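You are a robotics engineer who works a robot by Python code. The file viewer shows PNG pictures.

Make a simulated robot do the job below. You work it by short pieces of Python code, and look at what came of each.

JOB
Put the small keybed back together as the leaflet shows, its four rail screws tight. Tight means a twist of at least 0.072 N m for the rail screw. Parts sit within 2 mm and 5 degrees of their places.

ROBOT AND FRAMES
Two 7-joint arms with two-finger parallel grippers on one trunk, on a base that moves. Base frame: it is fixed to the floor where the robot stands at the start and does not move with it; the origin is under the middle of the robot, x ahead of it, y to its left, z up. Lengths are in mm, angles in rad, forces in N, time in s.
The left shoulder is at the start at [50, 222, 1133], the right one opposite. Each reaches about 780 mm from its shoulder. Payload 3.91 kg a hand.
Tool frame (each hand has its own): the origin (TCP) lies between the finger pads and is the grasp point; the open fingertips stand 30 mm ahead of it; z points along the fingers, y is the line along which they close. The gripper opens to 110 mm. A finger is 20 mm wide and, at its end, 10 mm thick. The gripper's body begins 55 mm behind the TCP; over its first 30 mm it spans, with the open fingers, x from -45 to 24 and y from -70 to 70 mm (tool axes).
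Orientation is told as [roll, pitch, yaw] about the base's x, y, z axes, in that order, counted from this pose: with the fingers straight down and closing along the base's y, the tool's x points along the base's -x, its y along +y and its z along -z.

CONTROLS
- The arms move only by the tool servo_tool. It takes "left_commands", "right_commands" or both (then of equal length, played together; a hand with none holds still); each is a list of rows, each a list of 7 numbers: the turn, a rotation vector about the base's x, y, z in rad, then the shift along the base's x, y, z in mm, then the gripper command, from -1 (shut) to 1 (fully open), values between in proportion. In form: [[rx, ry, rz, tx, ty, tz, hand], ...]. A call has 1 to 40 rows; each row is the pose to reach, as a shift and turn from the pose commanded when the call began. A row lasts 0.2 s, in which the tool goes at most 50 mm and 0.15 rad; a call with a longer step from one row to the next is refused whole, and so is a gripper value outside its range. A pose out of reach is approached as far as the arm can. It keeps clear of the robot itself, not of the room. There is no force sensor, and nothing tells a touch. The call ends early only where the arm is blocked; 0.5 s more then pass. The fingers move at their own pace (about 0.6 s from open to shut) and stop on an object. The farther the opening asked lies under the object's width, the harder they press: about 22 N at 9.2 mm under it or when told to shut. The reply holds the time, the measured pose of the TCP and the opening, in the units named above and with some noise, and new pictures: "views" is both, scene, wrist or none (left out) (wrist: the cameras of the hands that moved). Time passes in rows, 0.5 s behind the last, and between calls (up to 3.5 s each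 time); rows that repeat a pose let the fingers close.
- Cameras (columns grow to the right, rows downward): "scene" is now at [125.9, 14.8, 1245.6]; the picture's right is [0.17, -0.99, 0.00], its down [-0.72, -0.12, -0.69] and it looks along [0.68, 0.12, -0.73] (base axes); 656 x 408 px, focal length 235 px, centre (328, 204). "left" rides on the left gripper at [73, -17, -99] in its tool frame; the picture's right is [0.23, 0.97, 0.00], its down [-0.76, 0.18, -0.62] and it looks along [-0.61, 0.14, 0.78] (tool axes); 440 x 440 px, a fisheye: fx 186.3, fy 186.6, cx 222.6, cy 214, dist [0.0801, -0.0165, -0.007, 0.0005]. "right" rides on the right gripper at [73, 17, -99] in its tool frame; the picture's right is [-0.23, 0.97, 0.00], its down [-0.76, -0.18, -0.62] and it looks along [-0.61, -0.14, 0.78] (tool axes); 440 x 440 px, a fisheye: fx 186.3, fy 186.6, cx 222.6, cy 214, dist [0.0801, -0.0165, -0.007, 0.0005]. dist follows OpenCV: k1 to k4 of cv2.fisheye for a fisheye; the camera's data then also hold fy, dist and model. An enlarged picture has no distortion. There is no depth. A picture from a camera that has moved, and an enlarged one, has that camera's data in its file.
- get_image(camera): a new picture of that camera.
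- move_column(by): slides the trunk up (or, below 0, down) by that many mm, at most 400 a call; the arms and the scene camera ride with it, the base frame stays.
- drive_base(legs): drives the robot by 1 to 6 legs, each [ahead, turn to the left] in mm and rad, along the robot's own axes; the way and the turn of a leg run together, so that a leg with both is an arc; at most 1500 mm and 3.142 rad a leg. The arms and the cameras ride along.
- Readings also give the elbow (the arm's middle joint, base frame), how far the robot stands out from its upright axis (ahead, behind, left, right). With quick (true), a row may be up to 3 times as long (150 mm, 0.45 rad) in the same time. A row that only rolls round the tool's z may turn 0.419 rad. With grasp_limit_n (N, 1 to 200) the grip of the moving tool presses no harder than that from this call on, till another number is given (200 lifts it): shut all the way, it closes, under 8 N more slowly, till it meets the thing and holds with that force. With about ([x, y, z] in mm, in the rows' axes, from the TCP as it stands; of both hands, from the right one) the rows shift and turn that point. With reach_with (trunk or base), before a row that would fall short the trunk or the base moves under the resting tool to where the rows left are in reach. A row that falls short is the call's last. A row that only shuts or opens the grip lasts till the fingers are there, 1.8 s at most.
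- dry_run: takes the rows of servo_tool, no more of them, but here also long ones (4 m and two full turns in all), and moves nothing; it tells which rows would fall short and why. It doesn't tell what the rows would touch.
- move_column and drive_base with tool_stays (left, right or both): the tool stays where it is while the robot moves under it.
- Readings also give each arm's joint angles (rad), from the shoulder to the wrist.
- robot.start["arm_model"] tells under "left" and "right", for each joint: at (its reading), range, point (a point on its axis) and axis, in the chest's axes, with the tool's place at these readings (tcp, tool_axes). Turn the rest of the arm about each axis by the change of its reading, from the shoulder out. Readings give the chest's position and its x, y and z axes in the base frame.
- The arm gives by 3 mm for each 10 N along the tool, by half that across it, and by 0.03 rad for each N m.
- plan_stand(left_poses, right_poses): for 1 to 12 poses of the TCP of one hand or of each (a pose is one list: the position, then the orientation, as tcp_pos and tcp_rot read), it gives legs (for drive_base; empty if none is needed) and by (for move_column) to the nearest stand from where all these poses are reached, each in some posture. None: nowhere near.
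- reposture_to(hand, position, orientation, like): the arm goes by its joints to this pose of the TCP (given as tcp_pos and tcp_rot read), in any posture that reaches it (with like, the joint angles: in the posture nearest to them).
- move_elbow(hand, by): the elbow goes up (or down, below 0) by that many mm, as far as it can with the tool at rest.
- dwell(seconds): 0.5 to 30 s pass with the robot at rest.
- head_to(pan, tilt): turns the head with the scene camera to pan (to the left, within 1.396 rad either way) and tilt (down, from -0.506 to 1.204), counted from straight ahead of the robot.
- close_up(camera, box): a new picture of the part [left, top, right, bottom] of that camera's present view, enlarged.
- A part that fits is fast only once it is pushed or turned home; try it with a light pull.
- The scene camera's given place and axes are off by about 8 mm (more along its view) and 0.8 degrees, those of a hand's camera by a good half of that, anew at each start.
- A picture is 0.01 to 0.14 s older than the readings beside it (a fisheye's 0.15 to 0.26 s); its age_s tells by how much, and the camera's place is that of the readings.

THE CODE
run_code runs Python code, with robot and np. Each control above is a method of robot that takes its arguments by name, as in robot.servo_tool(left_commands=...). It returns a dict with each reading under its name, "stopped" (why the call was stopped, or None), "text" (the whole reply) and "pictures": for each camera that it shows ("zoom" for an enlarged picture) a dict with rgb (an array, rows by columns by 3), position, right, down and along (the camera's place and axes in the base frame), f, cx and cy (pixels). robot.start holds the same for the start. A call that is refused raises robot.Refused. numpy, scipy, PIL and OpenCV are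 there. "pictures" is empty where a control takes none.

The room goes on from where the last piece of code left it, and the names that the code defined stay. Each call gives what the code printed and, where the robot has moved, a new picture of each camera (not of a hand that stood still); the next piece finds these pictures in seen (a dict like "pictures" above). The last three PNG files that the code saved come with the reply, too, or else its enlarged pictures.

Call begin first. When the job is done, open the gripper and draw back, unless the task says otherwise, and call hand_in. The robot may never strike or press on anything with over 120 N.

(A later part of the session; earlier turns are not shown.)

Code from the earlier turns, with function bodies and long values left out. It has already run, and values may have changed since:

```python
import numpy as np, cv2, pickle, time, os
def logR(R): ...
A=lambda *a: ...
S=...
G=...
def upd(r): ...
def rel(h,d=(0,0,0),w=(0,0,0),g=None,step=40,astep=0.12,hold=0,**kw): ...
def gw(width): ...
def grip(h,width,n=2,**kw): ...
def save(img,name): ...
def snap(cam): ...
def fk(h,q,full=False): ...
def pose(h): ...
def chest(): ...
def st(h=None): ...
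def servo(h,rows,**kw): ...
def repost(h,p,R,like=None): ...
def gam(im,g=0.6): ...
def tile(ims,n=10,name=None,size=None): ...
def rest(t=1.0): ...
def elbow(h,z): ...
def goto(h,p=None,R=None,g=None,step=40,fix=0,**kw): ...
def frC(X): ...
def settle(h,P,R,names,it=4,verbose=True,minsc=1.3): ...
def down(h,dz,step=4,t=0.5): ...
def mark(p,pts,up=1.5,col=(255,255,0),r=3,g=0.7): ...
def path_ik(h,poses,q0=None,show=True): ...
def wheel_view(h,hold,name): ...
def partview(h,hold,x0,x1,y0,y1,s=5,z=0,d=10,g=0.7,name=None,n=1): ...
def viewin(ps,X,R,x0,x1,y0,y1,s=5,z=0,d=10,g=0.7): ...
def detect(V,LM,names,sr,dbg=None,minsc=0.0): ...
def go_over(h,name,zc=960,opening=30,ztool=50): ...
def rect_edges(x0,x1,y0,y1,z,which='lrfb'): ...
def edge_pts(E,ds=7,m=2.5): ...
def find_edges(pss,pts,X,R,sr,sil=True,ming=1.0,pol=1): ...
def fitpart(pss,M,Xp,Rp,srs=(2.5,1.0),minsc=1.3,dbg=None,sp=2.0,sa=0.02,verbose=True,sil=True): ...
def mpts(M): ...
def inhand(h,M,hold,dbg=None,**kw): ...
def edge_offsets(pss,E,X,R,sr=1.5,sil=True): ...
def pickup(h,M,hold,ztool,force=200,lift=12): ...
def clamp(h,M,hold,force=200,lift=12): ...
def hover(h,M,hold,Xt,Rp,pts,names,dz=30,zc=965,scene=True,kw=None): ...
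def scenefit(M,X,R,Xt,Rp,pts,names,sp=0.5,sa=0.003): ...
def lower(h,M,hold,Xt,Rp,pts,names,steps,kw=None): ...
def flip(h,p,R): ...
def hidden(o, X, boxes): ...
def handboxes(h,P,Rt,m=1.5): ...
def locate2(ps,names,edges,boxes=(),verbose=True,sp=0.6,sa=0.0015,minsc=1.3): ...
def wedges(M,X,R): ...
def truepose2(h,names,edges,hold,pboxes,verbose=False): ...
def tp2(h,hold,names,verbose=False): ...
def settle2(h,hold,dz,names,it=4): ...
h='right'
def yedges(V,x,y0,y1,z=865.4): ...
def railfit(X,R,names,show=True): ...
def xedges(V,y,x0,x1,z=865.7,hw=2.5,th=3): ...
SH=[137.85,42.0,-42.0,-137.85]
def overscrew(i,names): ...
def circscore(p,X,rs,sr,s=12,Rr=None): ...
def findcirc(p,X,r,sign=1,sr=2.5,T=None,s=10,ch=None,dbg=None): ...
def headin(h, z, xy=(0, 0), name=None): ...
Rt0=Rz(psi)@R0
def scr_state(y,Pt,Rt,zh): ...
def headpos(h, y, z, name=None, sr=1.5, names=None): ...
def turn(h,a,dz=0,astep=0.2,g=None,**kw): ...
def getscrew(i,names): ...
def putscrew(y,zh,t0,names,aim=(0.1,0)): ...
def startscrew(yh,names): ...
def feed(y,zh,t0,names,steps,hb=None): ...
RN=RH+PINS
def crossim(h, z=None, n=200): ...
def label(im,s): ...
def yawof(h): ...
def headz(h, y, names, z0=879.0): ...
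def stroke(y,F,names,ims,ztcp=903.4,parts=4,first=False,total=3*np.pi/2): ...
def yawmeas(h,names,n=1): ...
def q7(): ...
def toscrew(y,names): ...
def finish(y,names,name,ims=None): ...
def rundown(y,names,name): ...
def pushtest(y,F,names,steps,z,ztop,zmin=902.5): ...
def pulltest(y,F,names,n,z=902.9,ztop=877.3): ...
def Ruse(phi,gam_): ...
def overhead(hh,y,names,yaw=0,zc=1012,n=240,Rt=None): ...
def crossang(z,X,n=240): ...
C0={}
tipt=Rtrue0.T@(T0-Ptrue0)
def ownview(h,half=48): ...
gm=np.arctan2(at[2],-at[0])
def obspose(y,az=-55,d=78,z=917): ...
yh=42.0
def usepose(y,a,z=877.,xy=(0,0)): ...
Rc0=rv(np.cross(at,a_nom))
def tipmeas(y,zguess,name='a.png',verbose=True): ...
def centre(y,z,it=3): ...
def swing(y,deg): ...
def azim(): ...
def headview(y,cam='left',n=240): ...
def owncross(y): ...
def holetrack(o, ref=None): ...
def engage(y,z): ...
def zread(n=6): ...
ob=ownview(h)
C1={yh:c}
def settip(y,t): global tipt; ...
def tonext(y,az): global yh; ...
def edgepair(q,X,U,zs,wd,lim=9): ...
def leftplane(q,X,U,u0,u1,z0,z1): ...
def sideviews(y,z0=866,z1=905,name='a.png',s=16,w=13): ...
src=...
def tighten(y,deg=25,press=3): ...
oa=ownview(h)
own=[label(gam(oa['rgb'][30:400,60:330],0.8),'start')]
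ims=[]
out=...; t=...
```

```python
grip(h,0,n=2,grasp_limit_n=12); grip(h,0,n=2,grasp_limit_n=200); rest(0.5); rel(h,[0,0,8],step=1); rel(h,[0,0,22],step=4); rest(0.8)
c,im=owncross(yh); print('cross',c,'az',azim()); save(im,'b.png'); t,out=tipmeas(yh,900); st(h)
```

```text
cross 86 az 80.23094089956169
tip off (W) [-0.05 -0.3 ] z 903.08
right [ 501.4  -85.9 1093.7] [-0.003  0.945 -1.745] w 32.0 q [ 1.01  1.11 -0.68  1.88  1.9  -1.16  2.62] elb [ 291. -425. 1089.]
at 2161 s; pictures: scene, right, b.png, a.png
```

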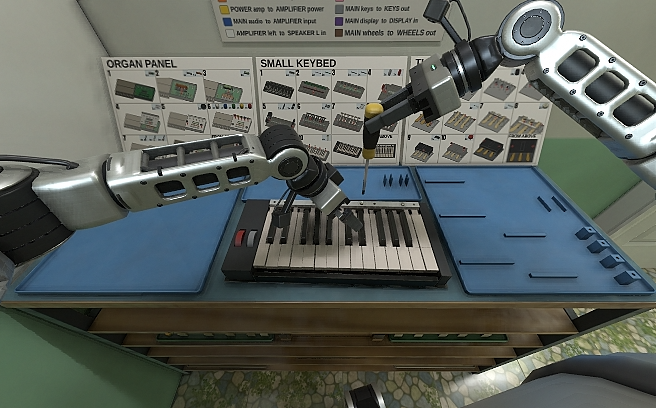

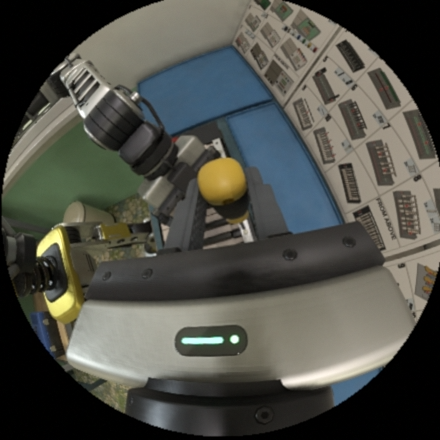

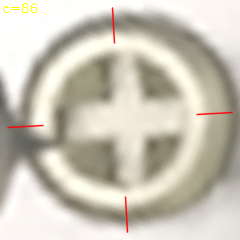

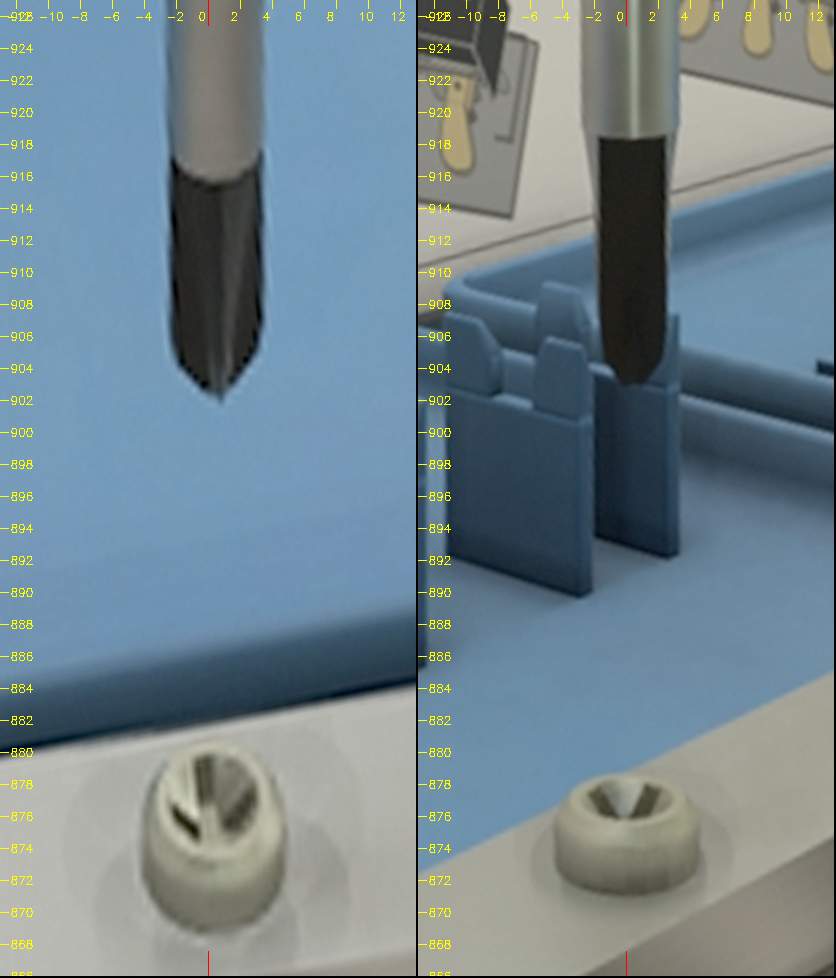

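```python
t=engage(yh,903); oa=ownview(h); holetrack(oa); own=[label(gam(oa['rgb'][30:400,60:330],0.8),'start')]; ims=[]
t,out=tipmeas(yh,874); ims.append(label(out[1][250:],'start az %.1f z %.2f'%(azim(),t[2])))
for F,dg in ((1,3),(2,3)):
    grip(h,0,n=4,grasp_limit_n=F); rest(1.0); h0=holetrack(ownview(h),1)
    swing(yh,dg); o=ownview(h); hv=holetrack(o,1); t,out=tipmeas(yh,874); print('F',F,'hole',h0.round(1),hv.round(1),'az %.1f'%azim(),S[h+'_width'],S[h+'_joint angles'][6])
    own.append(label(gam(o['rgb'][30:400,60:330],0.8),'F%d'%F)); ims.append(label(out[1][250:],'F%d az %.1f z %.2f'%(F,azim(),t[2])))
tile(own,4,'b.png'); tile(ims,3,'a.png');
```

```text
tip off (W) [-0.05 -0.3 ] z 903.09
tip off (W) [0.25 0.13] z 880.03
tip off (W) [0.28 0.25] z 878.18
tip off (W) [0.33 0.26] z 876.22
tip off (W) [ 0.62 -0.15] z 873.62
tip off (W) [ 0.62 -0.15] z 873.60
tip off (W) [ 0.37 -0.13] z 874.52
F 1 hole [-0.1 -0. ] [-0.4 -0.1] az 77.4 33.3 2.642
tip off (W) [ 0.35 -0.15] z 874.22
F 2 hole [0.  0.1] [0.7 0.1] az 74.6 33.3 2.714
at 2175 s; pictures: scene, right, b.png, a.png
```

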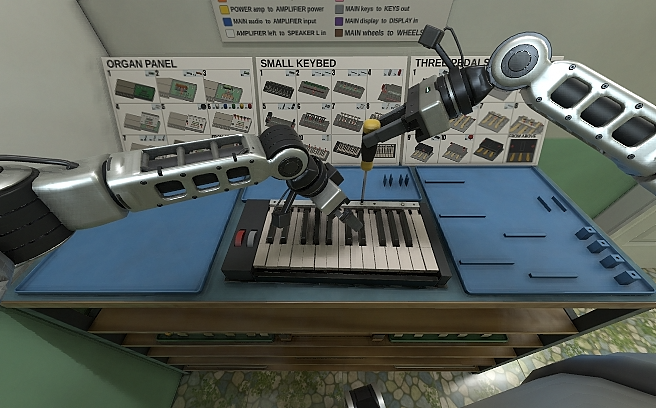

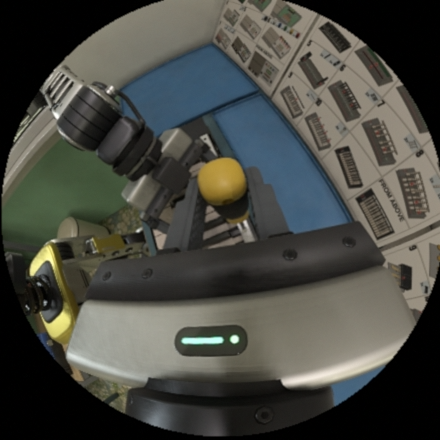

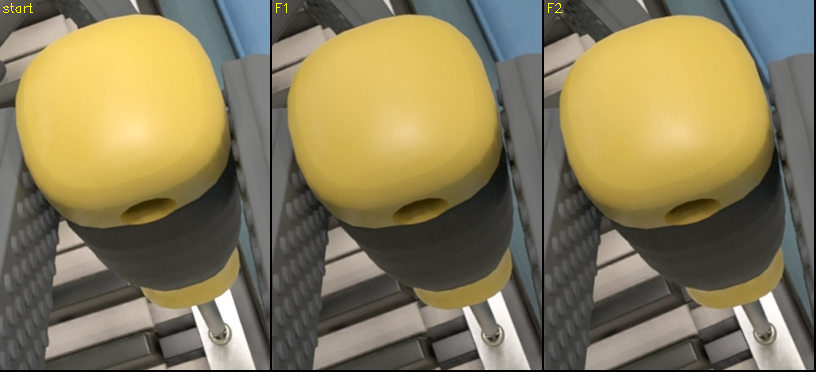

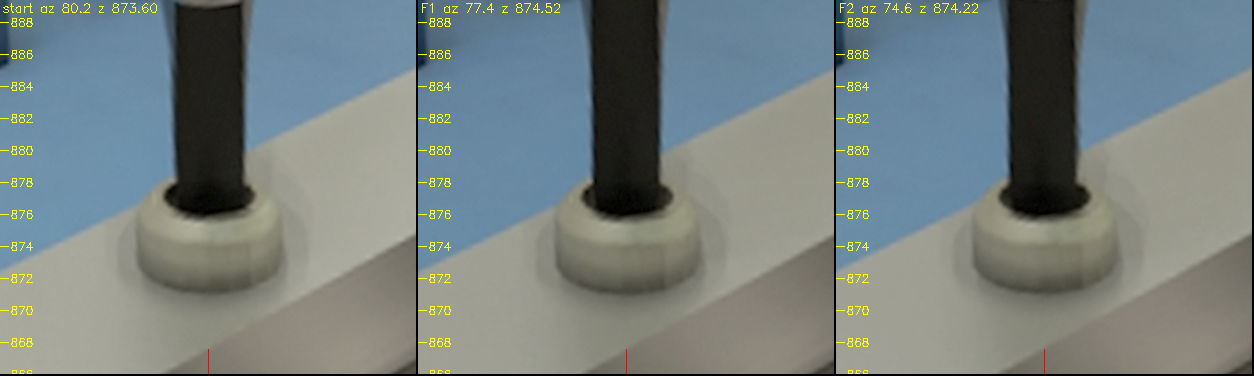

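```python
grip(h,0,n=2,grasp_limit_n=12); grip(h,0,n=2,grasp_limit_n=200); rest(0.5); rel(h,[0,0,6],step=1); rel(h,[0,0,26],step=4); rest(0.8)
c,im=owncross(yh); print('cross',c,'az',azim()); save(im,'b.png'); t,out=tipmeas(yh,905); st(h)
```

```text
cross 89 az 74.19869856381165
tip off (W) [0.11 0.03] z 906.29
right [ 499.4  -84.2 1095. ] [-0.006  0.942 -1.854] w 32.3 q [ 1.    1.14 -0.68  1.96  1.81 -1.1   2.78] elb [ 286. -433. 1096.]
at 2181 s; pictures: scene, right, b.png, a.png
```

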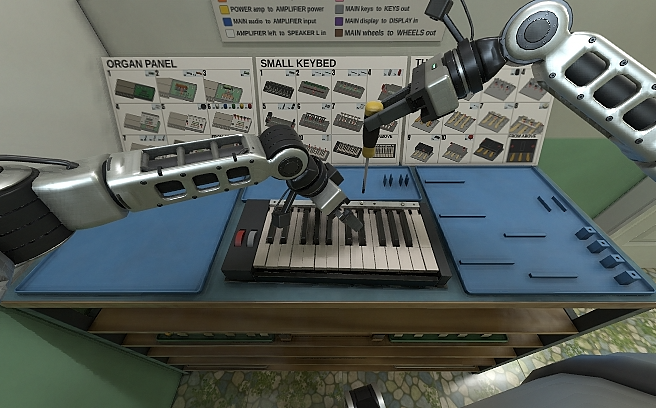

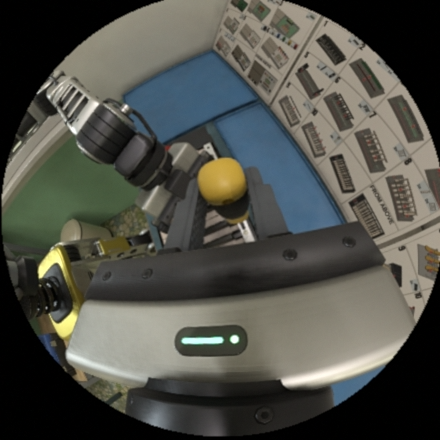

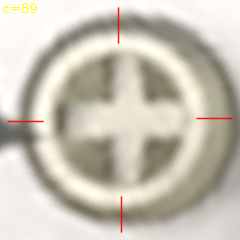

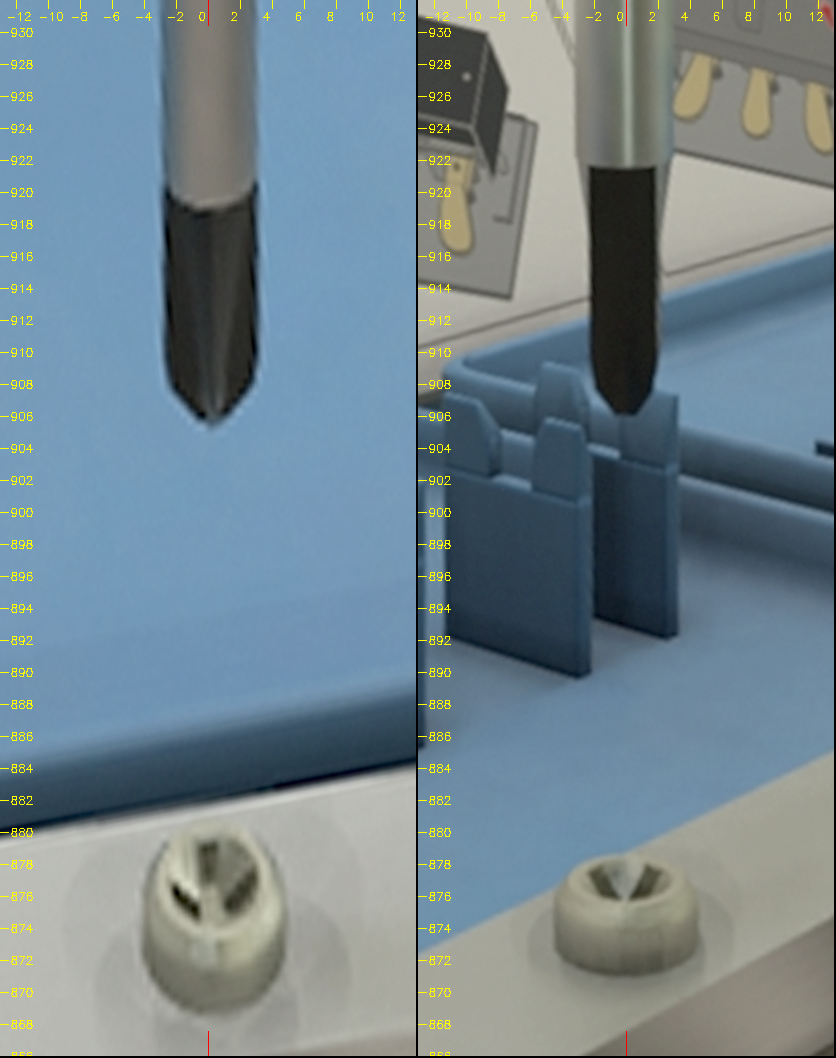

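```python
C1[yh]=c
goto('right',A(480,-330,1110),Ruse(np.radians(100),gm)@Rc0,step=15,astep=0.06); st('right')
h='left'; yh=42.0; RA=RN+['S0','S2','S3']
rel(h,[0,0,30],step=10); goto(h,frC(A(0,yh,945)),Rt0,g=gw(16),step=20); goto(h,frC(A(0,yh,916)),Rt0,step=10); rest(0.5); st(h)
settle(h,frC(A(0,yh,916)),Rt0,RA,minsc=1.5,it=2); down(h,10,step=2)
Pt,Rt,ps=settle(h,frC(A(0,yh,903.9)),Rt0,RA,minsc=1.5); S['zt']=Pt[2]-877.3; ims=[label(crossim(h)[0],'before')]
for F in (10,200):
    turn(h,np.pi/4,astep=0.2); grip(h,0,n=3,grasp_limit_n=F); rest(0.5); down(h,1,step=1); ims.append(label(crossim(h)[0],'F%d shut'%F))
    for k in range(2): turn(h,-np.pi/8,astep=0.1); ims.append(label(crossim(h)[0],'w%.1f'%S[h+'_width']))
    rel(h,[0,0,1],step=1); grip(h,16); rest(0.5); ims.append(label(crossim(h)[0],'after'))
tile(ims,5,'a.png'); z,Pt,Rt=headz(h,yh,RA,z0=877.3); print(z)
```

```text
right [ 479.7 -332.4 1111.5] [ 0.008  0.95  -1.384] w 32.3 q [ 0.9   1.37 -0.47  1.26  2.32 -1.9   1.78] elb [ 234. -470. 1122.]
left [507.7  14.9 915.5] [-0.003 -0.007 -0.035] w 15.4 q [ 1.48 -0.24 -1.59  0.8   1.51 -1.5   0.76] elb [ 291.  208. 1123.]
 err [ 0.13 -0.09  1.47] [-3.9 -8.1 -0.4]
 err [ 0.37 -0.14 -0.07] [-4.8  1.  -0.9]
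 err [-0.26 -0.38  1.96] [-4.4  1.1 -0.6]
 err [-0.34 -0.53  0.01] [-4.6  0.8 -0.6]
877.2218891816871
at 2212 s; pictures: scene, right, left, a.png
```

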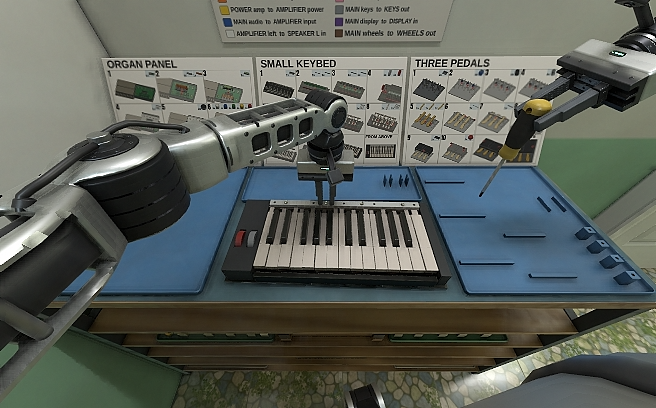

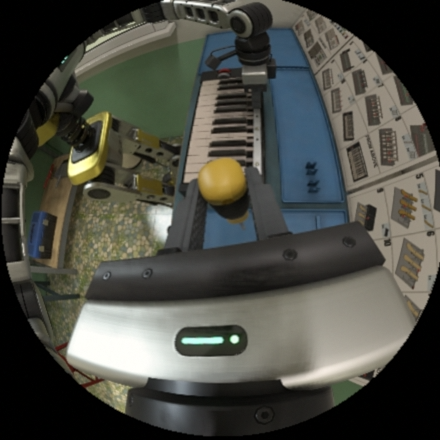

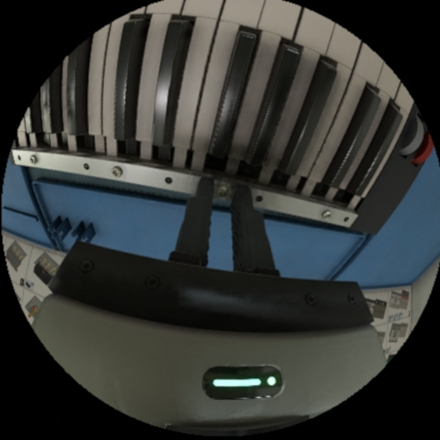

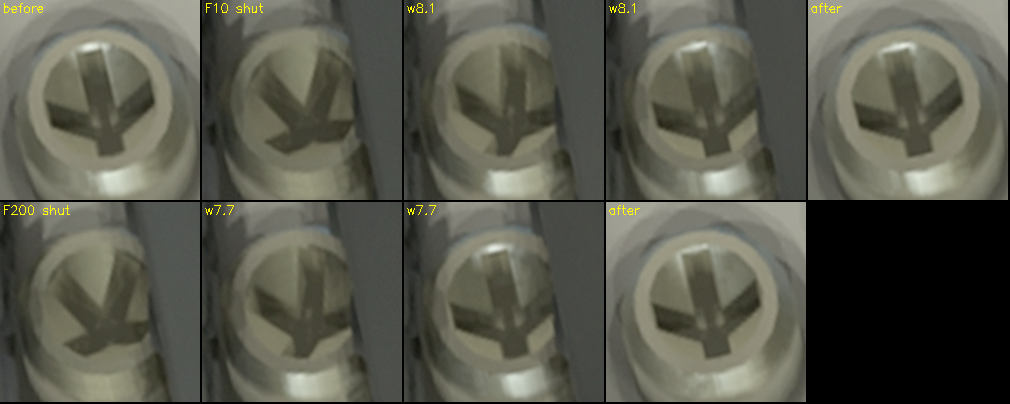

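```python
rel('left',[0,0,15],step=4); rel('left',[0,0,25],step=12); h='right'
Pf,Rf=A(560,-330,1150),Ruse(np.radians(35),gm)@Rc0
q=path_ik(h,[(A(560,-330,1150),Ruse(np.radians(70),gm)@Rc0),(Pf,Ruse(np.radians(45),gm)@Rc0),(Pf,Rf)])
q2=q.copy(); q2[4]-=np.pi; q2[5]*=-1; q2[6]-=np.pi; print(q2)
for y in SH[::-1]:
    print('screw',y); path_ik(h,[usepose(y,a,874) for a in (70,100,125,135,100,70,50,35,20)],q0=q2)
```

```text
[ 560. -330. 1150.] [ 1.08  1.32 -0.51  1.24  2.09 -1.59  2.18] err 0.0003 elb [ 251. -461. 1129.]
[ 560. -330. 1150.] [ 0.89  1.61 -0.56  1.61  2.09 -1.07  2.57] err 0.0005 elb [ 183. -490. 1167.]
[ 560. -330. 1150.] [ 0.86  1.69 -0.57  1.73  1.96 -0.93  2.82] err 0.0002 elb [ 167. -493. 1181.]
[ 0.861  1.688 -0.574  1.733 -1.179  0.932 -0.32 ]
screw -137.85
[ 496. -180. 1063.] [ 0.82  1.52 -0.72  1.95 -0.98  0.9  -0.75] err 0.0005 elb [ 204. -484. 1144.]
[ 504. -181. 1063.] [ 0.98  1.19 -0.71  1.54 -0.91  1.51 -1.17] err 0.0003 elb [ 274. -441. 1097.]
[ 511. -178. 1063.] [ 1.17  0.92 -0.78  1.19 -0.97  1.96 -1.45] err 0.0002 elb [ 333. -382. 1092.]
[ 513. -176. 1063.] [ 1.48  0.91 -1.31  1.05 -0.77  1.98 -1.71] err 0.0035 elb [ 348. -371. 1139.]
[ 504. -181. 1063.] [ 1.4   1.28 -1.28  1.54 -0.72  1.39 -1.28] err 0.0004 elb [ 269. -450. 1141.]
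[ 496. -180. 1063.] [ 1.39  1.54 -1.31  1.95 -0.95  0.88 -0.77] err 0.0007 elb [ 203. -484. 1152.]
[ 491. -177. 1063.] [ 1.38  1.62 -1.3   2.19 -1.45  0.69 -0.09] err 0.0005 elb [ 181. -491. 1157.]
[ 488. -174. 1063.] [ 1.39  1.6  -1.3   2.33 -1.94  0.77  0.55] err 0.0003 elb [ 185. -490. 1156.]
[ 486. -170. 1063.] [ 1.39  1.5  -1.29  2.43 -2.26  1.05  1.01] err 0.0002 elb [ 213. -480. 1151.]
screw -42.0
[ 499.  -84. 1063.] [ 0.89  1.18 -0.69  2.02 -1.43  0.98 -0.31] err 0.001 elb [ 271. -441. 1087.]
[ 507.  -85. 1063.] [ 1.    0.95 -0.68  1.62 -1.11  1.43 -0.94] err 0.0004 elb [ 316. -393. 1068.]
[ 514.  -82. 1063.] [ 1.17  0.73 -0.76  1.24 -1.06  1.85 -1.3 ] err 0.0003 elb [ 360. -332. 1077.]
[ 516.  -80. 1063.] [ 1.27  0.65 -0.86  1.07 -1.04  1.98 -1.46] err 0.0009 elb [ 375. -308. 1092.]
[ 507.  -85. 1063.] [ 1.05  0.98 -0.76  1.61 -1.07  1.39 -0.96] err 0.0005 elb [ 315. -398. 1077.]
[ 499.  -84. 1063.] [ 0.97  1.21 -0.79  2.02 -1.4   0.93 -0.32] err 0.0007 elb [ 270. -444. 1098.]
[ 494.  -81. 1063.] [ 0.99  1.24 -0.83  2.23 -1.9   0.92  0.36] err 0.0004 elb [ 267. -447. 1103.]
[ 492.  -78. 1063.] [ 1.01  1.14 -0.85  2.33 -2.24  1.16  0.78] err 0.0002 elb [ 285. -431. 1091.]
[ 490.  -74. 1063.] [ 1.05  0.98 -0.9   2.38 -2.46  1.49  1.06] err 0.0001 elb [ 316. -396. 1075.]
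screw 42.0
[ 502.   -0. 1063.] [ 1.    0.89 -0.78  1.99 -1.71  1.06 -0.07] err 0.0 elb [ 325. -378. 1058.]
[ 510.   -1. 1063.] [ 1.07  0.74 -0.74  1.59 -1.26  1.37 -0.8 ] err 0.0004 elb [ 350. -338. 1056.]
[ 517.    2. 1063.] [ 1.22  0.53 -0.79  1.17 -1.15  1.76 -1.23] err 0.0004 elb [ 381. -277. 1075.]
[ 519.    3. 1063.] [ 1.29  0.43 -0.83  0.98 -1.15  1.91 -1.4 ] err 0.0001 elb [ 390. -246. 1090.]
[ 510.   -1. 1063.] [ 1.07  0.74 -0.74  1.59 -1.26  1.37 -0.8 ] err 0.0006 elb [ 350. -338. 1056.]
[ 502.   -0. 1063.] [ 1.01  0.9  -0.79  1.99 -1.71  1.05 -0.07] err 0.0007 elb [ 325. -379. 1060.]
[ 497.    3. 1063.] [ 1.02  0.86 -0.83  2.17 -2.16  1.16  0.51] err 0.0003 elb [ 330. -370. 1056.]
[ 495.    6. 1063.] [ 1.04  0.75 -0.89  2.23 -2.44  1.41  0.83] err 0.0001 elb [ 346. -341. 1049.]
[ 493.   10. 1063.] [ 1.09  0.61 -0.97  2.23 -2.64  1.69  1.06] err 0.0001 elb [ 363. -301. 1046.]
screw 137.85
[ 506.   96. 1063.] [ 1.11  0.59 -0.89  1.85 -1.94  1.1   0.08] err 0.0 elb [ 367. -294. 1049.]
[ 514.   95. 1063.] [ 1.16  0.48 -0.83  1.46 -1.42  1.3  -0.71] err 0.0005 elb [ 378. -264. 1056.]
[ 520.   97. 1063.] [ 1.3   0.28 -0.84  0.98 -1.24  1.68 -1.22] err 0.0006 elb [ 393. -200. 1087.]
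[ 523.   99. 1063.] [ 1.39  0.16 -0.87  0.7  -1.24  1.84 -1.45] err 0.0003 elb [ 395. -163. 1112.]
[ 514.   95. 1063.] [ 1.16  0.48 -0.83  1.46 -1.41  1.3  -0.71] err 0.0007 elb [ 378. -264. 1056.]
[ 506.   96. 1063.] [ 1.12  0.6  -0.91  1.85 -1.94  1.09  0.09] err 0.0007 elb [ 367. -296. 1052.]
[ 501.   98. 1063.] [ 1.12  0.53 -0.96  1.99 -2.35  1.26  0.6 ] err 0.0002 elb [ 371. -276. 1047.]
[ 498.  102. 1063.] [ 1.14  0.42 -1.02  2.01 -2.59  1.49  0.88] err 0.0001 elb [ 377. -245. 1045.]
[ 496.  105. 1063.] [ 1.17  0.29 -1.08  1.97 -2.76  1.73  1.1 ] err 0.0001 elb [ 381. -205. 1048.]
at 2214 s; pictures: scene, left
```

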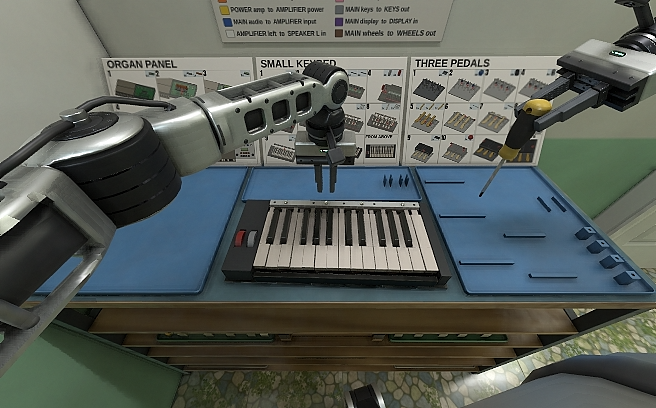

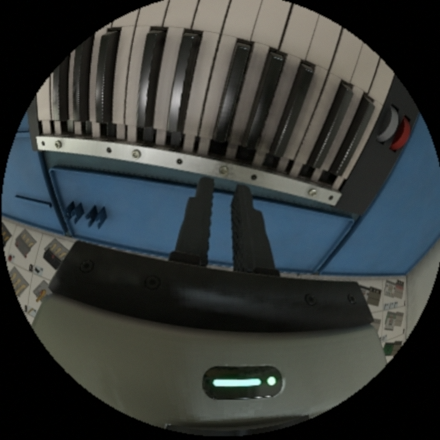

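```python
Pl,Rl=obspose(42.0,az=-62,d=88); goto('left',Pl+A(0,0,40),Rl,g=1,step=20); goto('left',Pl,Rl,step=10)
Pf=A(560,-330,1150); goto(h,Pf,Ruse(np.radians(70),gm)@Rc0,step=15,astep=0.07); goto(h,Pf,Rf,step=15,astep=0.07); rest(0.5); st(h)
q=np.array(S[h+'_joint angles']); q2=q.copy(); q2[4]-=np.pi; q2[5]*=-1; q2[6]-=np.pi; c0,Rc=chest()
def sweep(q,q2):
    T=[]
    for s_ in np.linspace(0,1,13):
        P,R_=fk(h,q+(q2-q)*s_); P=Rc@P+c0; R_=Rc@R_; T.append(np.r_[P,P+R_@tipt])
    return np.array(T).round()
print(sweep(q,q2))
```

```text
right [ 560.7 -330.6 1151.6] [ 0.006  0.938 -2.523] w 32.3 q [ 0.86  1.68 -0.56  1.73  1.95 -0.96  2.83] elb [ 170. -495. 1176.]
[[ 561. -331. 1149.  573. -323.  959.]
 [ 592. -362. 1169.  665. -419. 1003.]
 [ 612. -386. 1200.  731. -495. 1099.]
 [ 623. -398. 1237.  762. -527. 1226.]
 [ 624. -396. 1273.  757. -504. 1354.]
 [ 617. -381. 1301.  725. -430. 1450.]
 [ 606. -357. 1316.  676. -323. 1489.]
 [ 594. -329. 1315.  627. -214. 1463.]
 [ 582. -304. 1298.  588. -131. 1377.]
 [ 573. -288. 1268.  565.  -99. 1255.]
 [ 567. -286. 1228.  559. -126. 1126.]
 [ 564. -300. 1186.  564. -206. 1021.]
 [ 561. -331. 1149.  573. -323.  959.]]
at 2223 s; pictures: scene, right, left
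```

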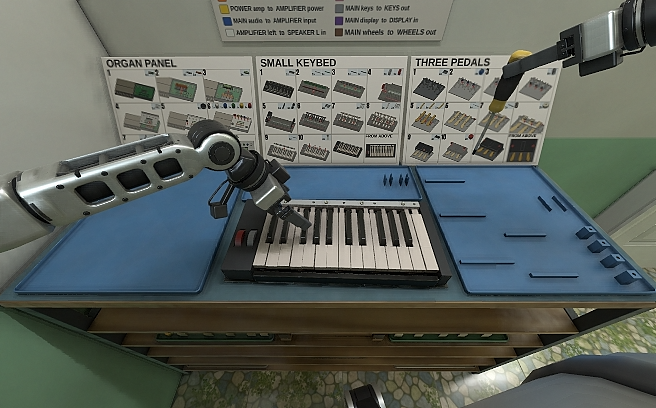

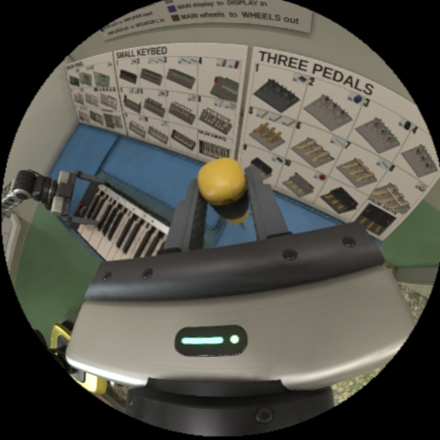

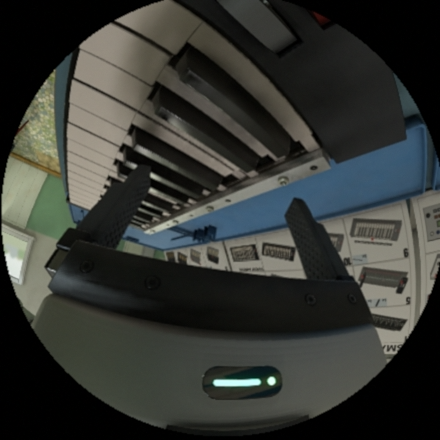

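```python
r=upd(robot.head_to(pan=-0.5,tilt=0.0)); p=snap('scene'); save(mark(p,sweep(q,q2)[:,3:],up=2),'a.png'); upd(robot.head_to(pan=-0.25,tilt=0.8));
```

```text
at 2226 s; pictures: scene, a.png
```

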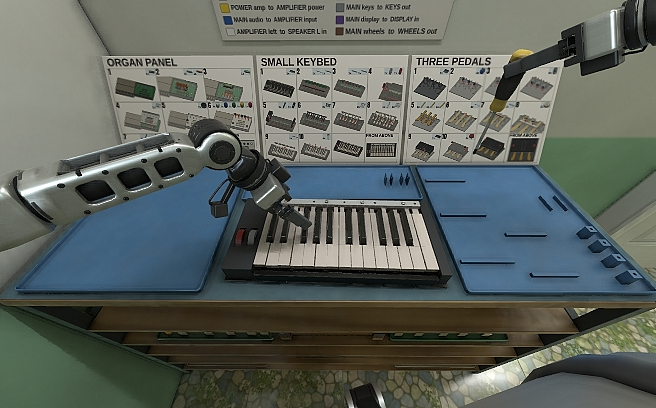

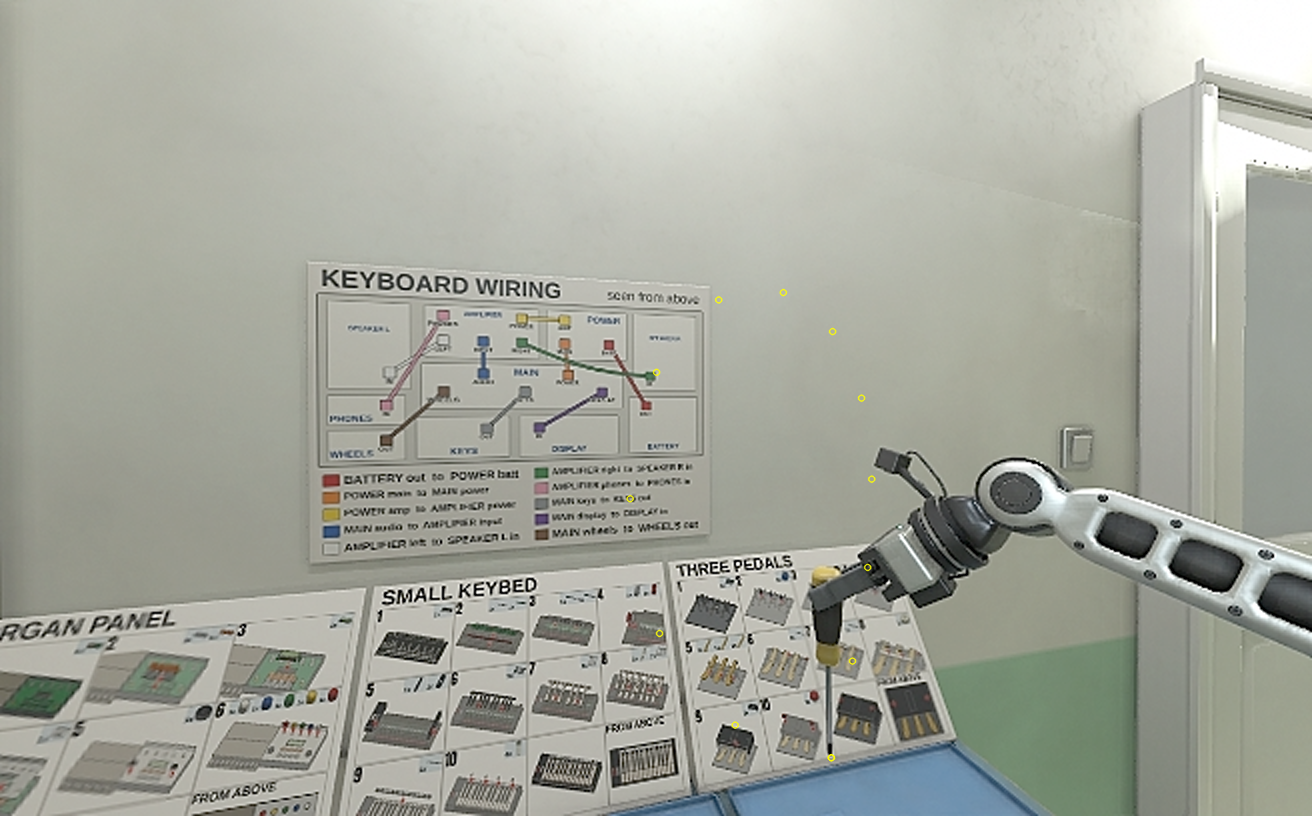

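```python
oa=ownview(h); holetrack(oa); P,R_=pose(h)
repost(h,P,R_,like=q2); rest(0.8); st(h); ob=ownview(h); print('hole',holetrack(ob,1).round(1)); tile([gam(o['rgb'],0.8) for o in (oa,ob)],2,'b.png')
_obs=obspose
def obspose(y,az=-62,d=88,z=917): return _obs(y,az,d,z)
goto(h,A(520,-200,1110),Ruse(np.radians(75),gm)@Rc0,step=15,astep=0.07)
yh=42.0; tonext(-42.0,76.5); t,out=tipmeas(yh,890); print(S['lsc'])
```

```text
Traceback (most recent call last):
  File "code214", line 2, in <module>
    repost(h,P,R_,like=q2); rest(0.8); st(h); ob=ownview(h); print('hole',holetrack(ob,1).round(1)); tile([gam(o['rgb'],0.8) for o in (oa,ob)],2,'b.png')
    ~~~~~~^^^^^^^^^^^^^^^^
Refused: it found no way there; nothing moved
at 2226 s; pictures: scene, 8553_zoom.png
```

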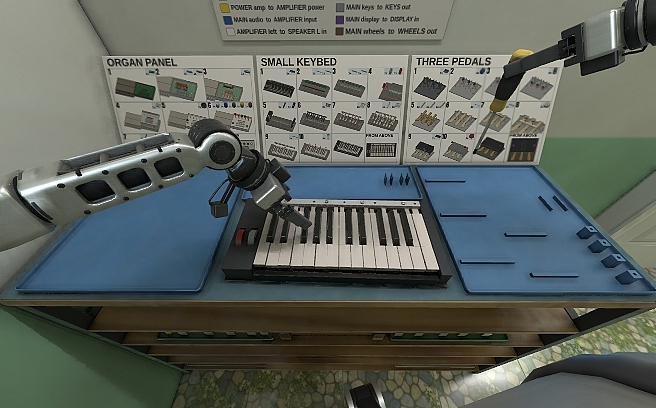

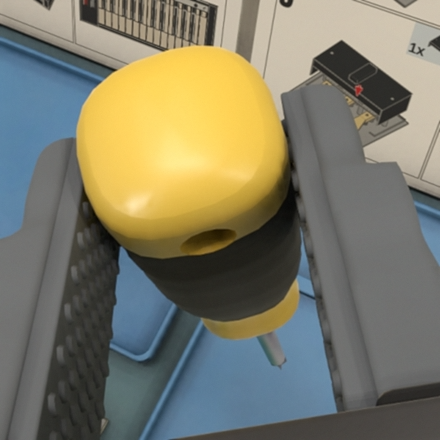

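```python
def fkW(q):
    c0,Rc=chest(); P,R_=fk(h,q); return Rc@P+c0,Rc@R_
def follow(qs,rows=12):
    # servo the tool along the poses of a joint path
    for qb in qs:
        qa=np.array(S[h+'_joint angles']); qb=np.array([qa[i] if qb[i] is None else qb[i] for i in range(7)])
        n=int(max(3,np.ceil(np.abs(qb-qa).sum()/0.09))); P0,Ra=fkW(qa); R=[]
        for i in range(1,n+1):
            P,R_=fkW(qa+(qb-qa)*i/n); R.append(list(logR(R_@Ra.T))+list(P-P0)+[G[h]])
        assert n<=40; r=servo(h,R); rest(0.5); st(h)
        if r.get('stopped') or np.abs(np.array(S[h+'_joint angles'])-qb)[4:].max()>0.7: print('off the path'); return False
    return True
q=np.array(S[h+'_joint angles'])
way=[q.copy()]
for q5,q6,q7_ in [(q[4],q[5],1.6),(q[4],0.55,1.6),(0.9,0.55,1.1),(-0.2,0.55,0.5),(-1.19,0.55,0.0),(-1.19,0.95,-0.31)]:
    w=q.copy(); w[4:]=q5,q6,q7_; way.append(w)
for a,b in zip(way[:-1],way[1:]): T=sweep(a,b); print(b[4:].round(2),'tcp',T[-1,:3],'tip min',T[:,3:].min(0),'max',T[:,3:].max(0))
ok=follow([[None]*6+[1.6]])
qq=np.array(S[h+'_joint angles']); qq[5]=0.55; P,R_=fkW(qq); repost(h,P,R_,like=qq); rest(0.5); st(h); print('hole',holetrack(ownview(h),1).round(1))
```

```text
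[ 1.95 -0.96  1.6 ] tcp [ 561. -331. 1150.] tip min [ 573. -401.  960.] max [ 697. -323. 1038.]
[1.95 0.55 1.6 ] tcp [ 563. -400. 1401.] tip min [ 697. -512. 1038.] max [ 780. -399. 1453.]
[0.9  0.55 1.1 ] tcp [ 538. -306. 1376.] tip min [ 556. -512. 1453.] max [ 708. -305. 1569.]
[-0.2   0.55  0.5 ] tcp [ 557. -274. 1279.] tip min [ 509. -305. 1301.] max [ 556.  -88. 1565.]
[-1.19  0.55  0.  ] tcp [ 598. -332. 1217.] tip min [ 526. -259. 1052.] max [ 658.  -88. 1301.]
[-1.19  0.95 -0.31] tcp [ 562. -331. 1151.] tip min [ 575. -321.  961.] max [ 658. -259. 1052.]
right [ 560.9 -330.3 1150. ] [ 0.913  0.281 -1.162] w 32.3 q [ 0.91  1.67 -0.6   1.72  1.95 -0.96  1.6 ] elb [ 169. -493. 1173.]
right [ 563.2 -403.3 1399.2] [ 2.435  0.27  -1.123] w 32.3 q [ 0.88  1.68 -0.57  1.72  1.94  0.55  1.62] elb [ 170. -496. 1176.]
hole [0.  0.2]
at 2233 s; pictures: scene, right, 8561_zoom.png
```

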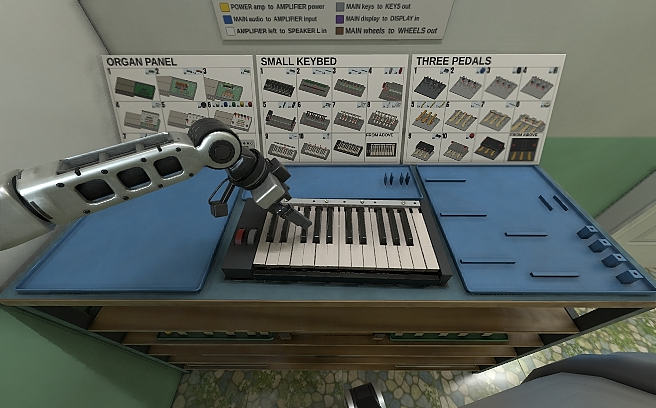

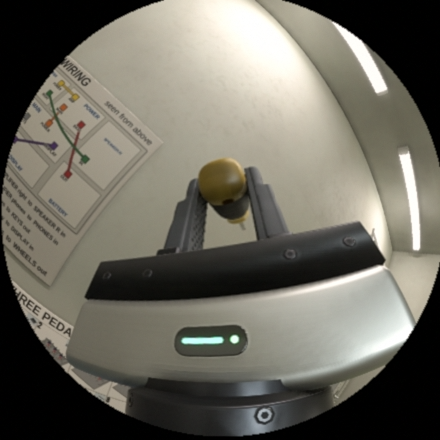

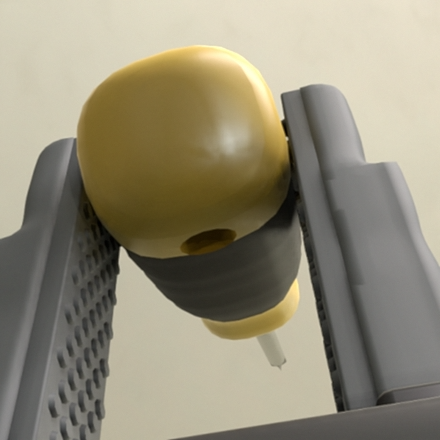

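```python
ok=follow([[None]*4+list(w[4:]) for w in way[3:]]); print('hole',holetrack(ownview(h),1).round(1))
assert ok
_obs=obspose
def obspose(y,az=-62,d=88,z=917): return _obs(y,az,d,z)
goto(h,A(520,-200,1110),Ruse(np.radians(75),gm)@Rc0,step=15,astep=0.07)
yh=42.0; tonext(-42.0,76.5); t,out=tipmeas(yh,890); print(S['lsc'])
```

```text
right [ 540.6 -309.5 1374.5] [ 3.014 -0.918 -2.161] w 32.3 q [ 0.76  1.7  -0.48  1.72  0.96  0.57  1.07] elb [ 168. -493. 1184.]
right [ 561.4 -276.3 1271.2] [-1.627 -0.077  2.43 ] w 32.3 q [ 0.55  1.77 -0.35  1.72  0.01  0.54  0.34] elb [ 162. -492. 1205.]
right [ 599.  -348.1 1193.3] [-0.45   1.167  3.081] w 32.3 q [ 0.31  1.98 -0.31  1.72 -0.73  0.36 -0.3 ] elb [ 152. -475. 1265.]
right [ 538.2 -394.3 1101.4] [ 0.205  0.552 -2.516] w 32.3 q [ 0.15  2.2  -0.38  1.72 -0.89  0.75 -0.47] elb [ 155. -443. 1317.]
hole [-0.7 -0. ]
right [ 501.6  -85.4 1079.3] [ 0.006  0.945 -1.796] w 32.3 q [-0.6   2.09  0.49  1.93 -0.38  0.56 -1.09] elb [ 264. -428. 1271.]
tip off (W) [ 0.93 -1.65] z 889.70
0.60886914
at 2259 s; pictures: scene, right, left, a.png
```

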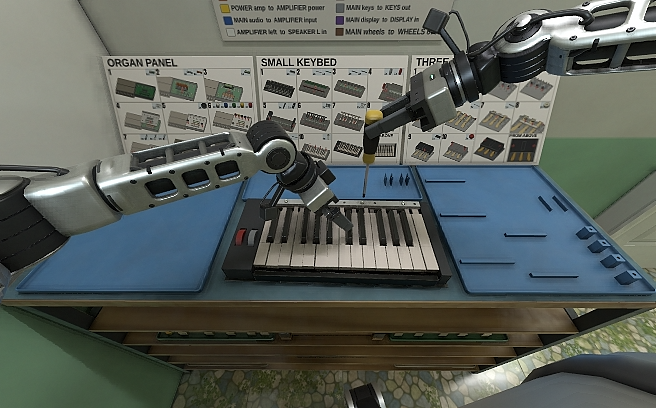

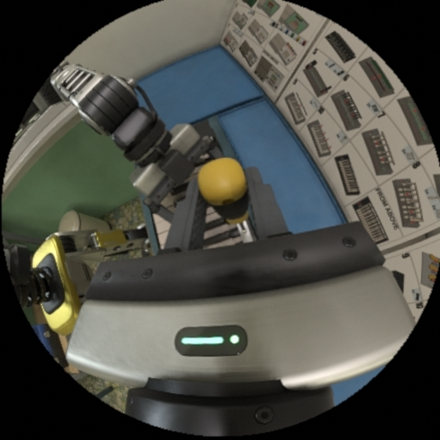

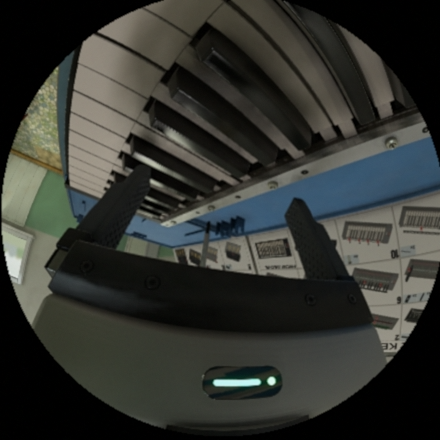

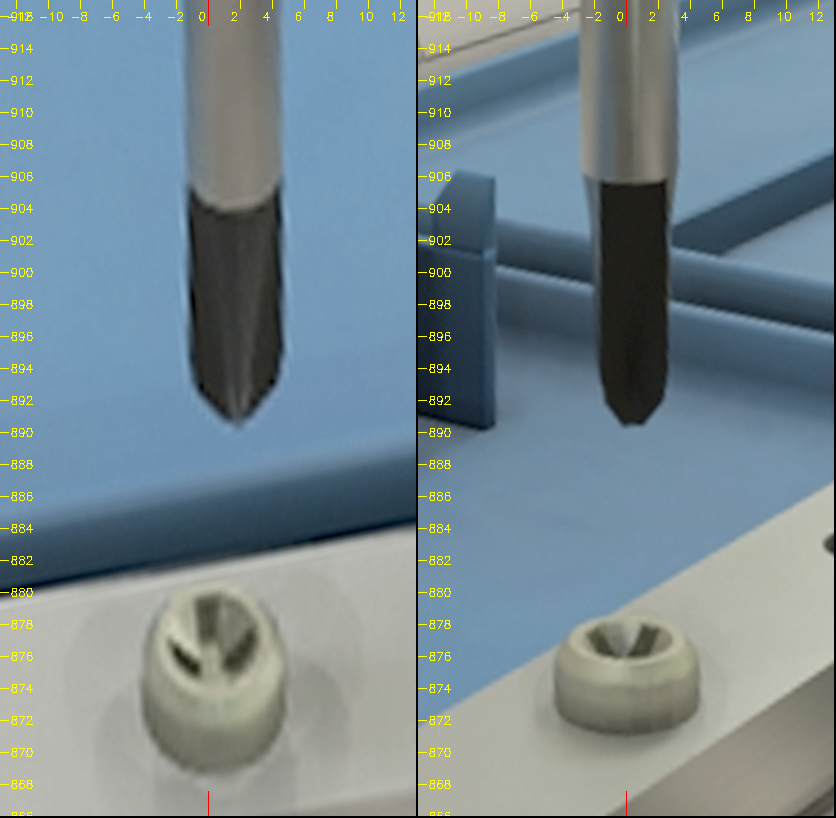

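```python
elbow(h,1120); rest(0.8); st(h)
t=engage(yh,890); oa=ownview(h); holetrack(oa)
def seat():
    # from a just seated bit: height of the TCP
    return zread(3)
z0=zread(3); print('tcp z %.2f'%z0)
grip(h,0,n=4,grasp_limit_n=1); rest(1.0); print('F1',holetrack(ownview(h),1).round(1),S[h+'_width']); tot=0
for k in range(1,7):
    down(h,1,step=1); tot+=1; hv=holetrack(ownview(h),1); print(k,hv.round(2),'tcp z %.2f'%zread(2),S[h+'_width'])
    if np.hypot(*hv)>2.5: break
t,out=tipmeas(yh,874)
```

```text
right [ 502.   -85.4 1078.9] [ 0.006  0.945 -1.796] w 32.3 q [-1.11  1.89  1.17  1.93 -0.88  0.74 -0.7 ] elb [ 269. -446. 1193.]
tip off (W) [ 1.26 -1.61] z 889.15
tip off (W) [-0.45  0.27] z 889.86
tip off (W) [-0.69  0.55] z 879.56
tip off (W) [0.31 0.57] z 879.27
tip off (W) [ 0.42 -0.37] z 879.02
tip off (W) [ 0.12 -0.28] z 877.66
tip off (W) [ 0.49 -0.84] z 875.90
tip off (W) [ 0.25 -0.38] z 874.78
tip off (W) [ 0.28 -0.11] z 874.11
tip off (W) [ 0.21 -0.09] z 873.73
tcp z 1064.43
F1 [-0.1 -0.1] 32.9
1 [ 0.75 -0.99] tcp z 1062.65 33.3
2 [-3.2  -5.24] tcp z 1062.15 33.3
tip off (W) [ 0.23 -0.18] z 873.50
at 2281 s; pictures: scene, right, a.png
```

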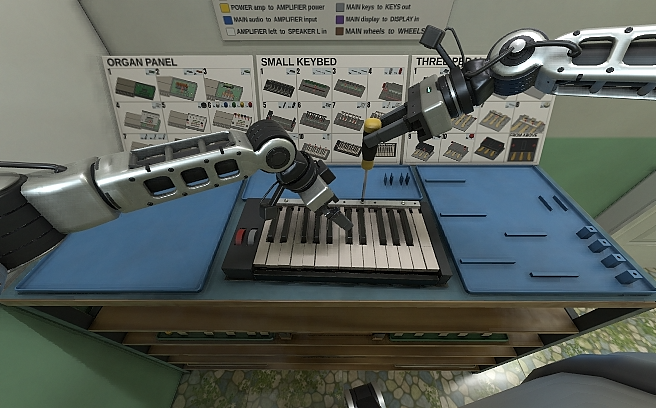

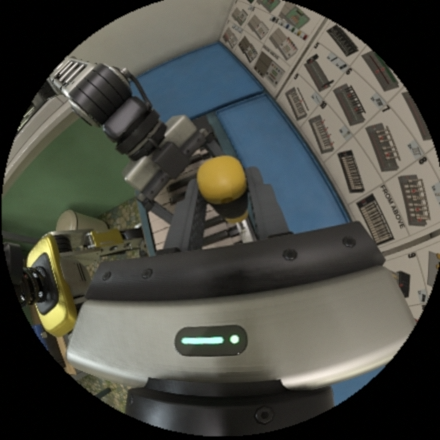

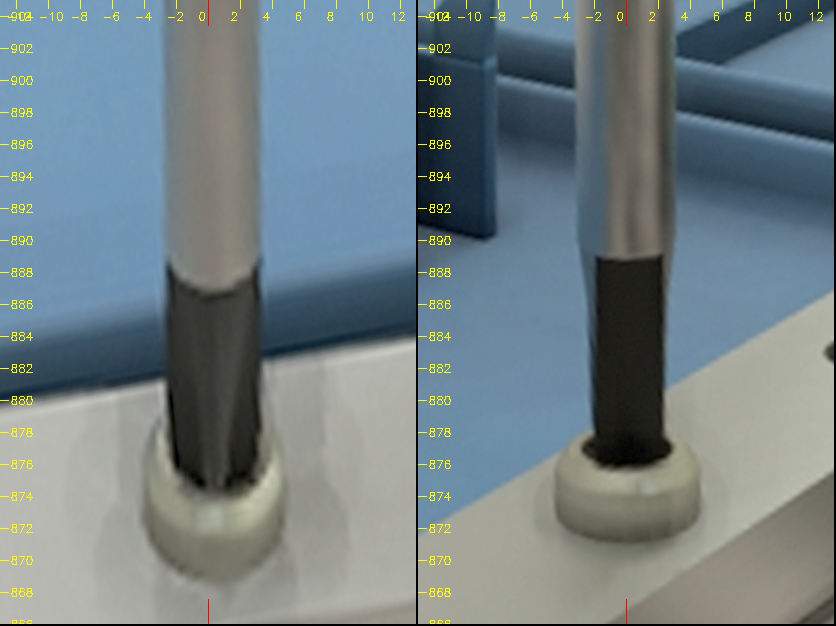

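```python
def limited(y,F,steps,press=0,dg=5,stop=7):
    grip(h,0,n=4,grasp_limit_n=F); rest(1.0)
    if press: down(h,press,step=1)
    oa=ownview(h); holetrack(oa); own=[label(gam(oa['rgb'][30:400,60:330],0.8),'start')]; t,out=tipmeas(y,874,verbose=False); ims=[label(out[1][250:],'start az %.1f z %.2f'%(azim(),t[2]))]; z0=t[2]; res='end'
    for k in range(steps):
        swing(y,dg); o=ownview(h); hv=holetrack(o,1); t,out=tipmeas(y,874,verbose=False)
        print('F',F,'az %.1f'%azim(),'hole',hv.round(1),'tip',t.round(2),'tcp z %.1f'%pose(h)[0][2],S[h+'_width'],'q',np.round(S[h+'_joint angles'][3:],2))
        own.append(label(gam(o['rgb'][30:400,60:330],0.8),'az %.0f'%azim())); ims.append(label(out[1][250:],'az %.1f z %.2f'%(azim(),t[2])))
        if t[2]>z0+1.0: res='climb'; break
        if np.hypot(*hv)>stop: res='slip'; break
    tile(own[:1]+own[1:][-3:],4,'b.png'); tile(ims[:1]+ims[1:][-5:],3,'a.png'); print(res); return res
limited(yh,2,6,press=1);
```

```text
F 2 az 71.6 hole [-2.2 -1.2] tip [  0.16  -0.11 873.53] tcp z 1059.1 33.3 q [ 2.   -0.81  0.52 -0.7 ]
F 2 az 66.5 hole [-1.8 -1. ] tip [  0.14  -0.08 873.5 ] tcp z 1060.1 32.8 q [ 2.07 -0.94  0.42 -0.51]
F 2 az 61.7 hole [-1.2 -1.1] tip [  0.2   -0.12 873.52] tcp z 1060.2 33.0 q [ 2.12 -1.05  0.3  -0.3 ]
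F 2 az 56.8 hole [-1.1 -0.1] tip [  0.22  -0.15 873.46] tcp z 1059.5 33.2 q [ 2.17 -1.12  0.13 -0.09]
F 2 az 52.2 hole [-0.5 -1.1] tip [  0.3   -0.14 873.5 ] tcp z 1060.4 33.3 q [ 2.22 -1.11 -0.13  0.09]
F 2 az 46.4 hole [ 0.6 -1.1] tip [  0.35  -0.17 873.47] tcp z 1059.4 33.3 q [ 2.26 -0.7  -0.22 -0.19]
end
at 2294 s; pictures: scene, right, b.png, a.png
```

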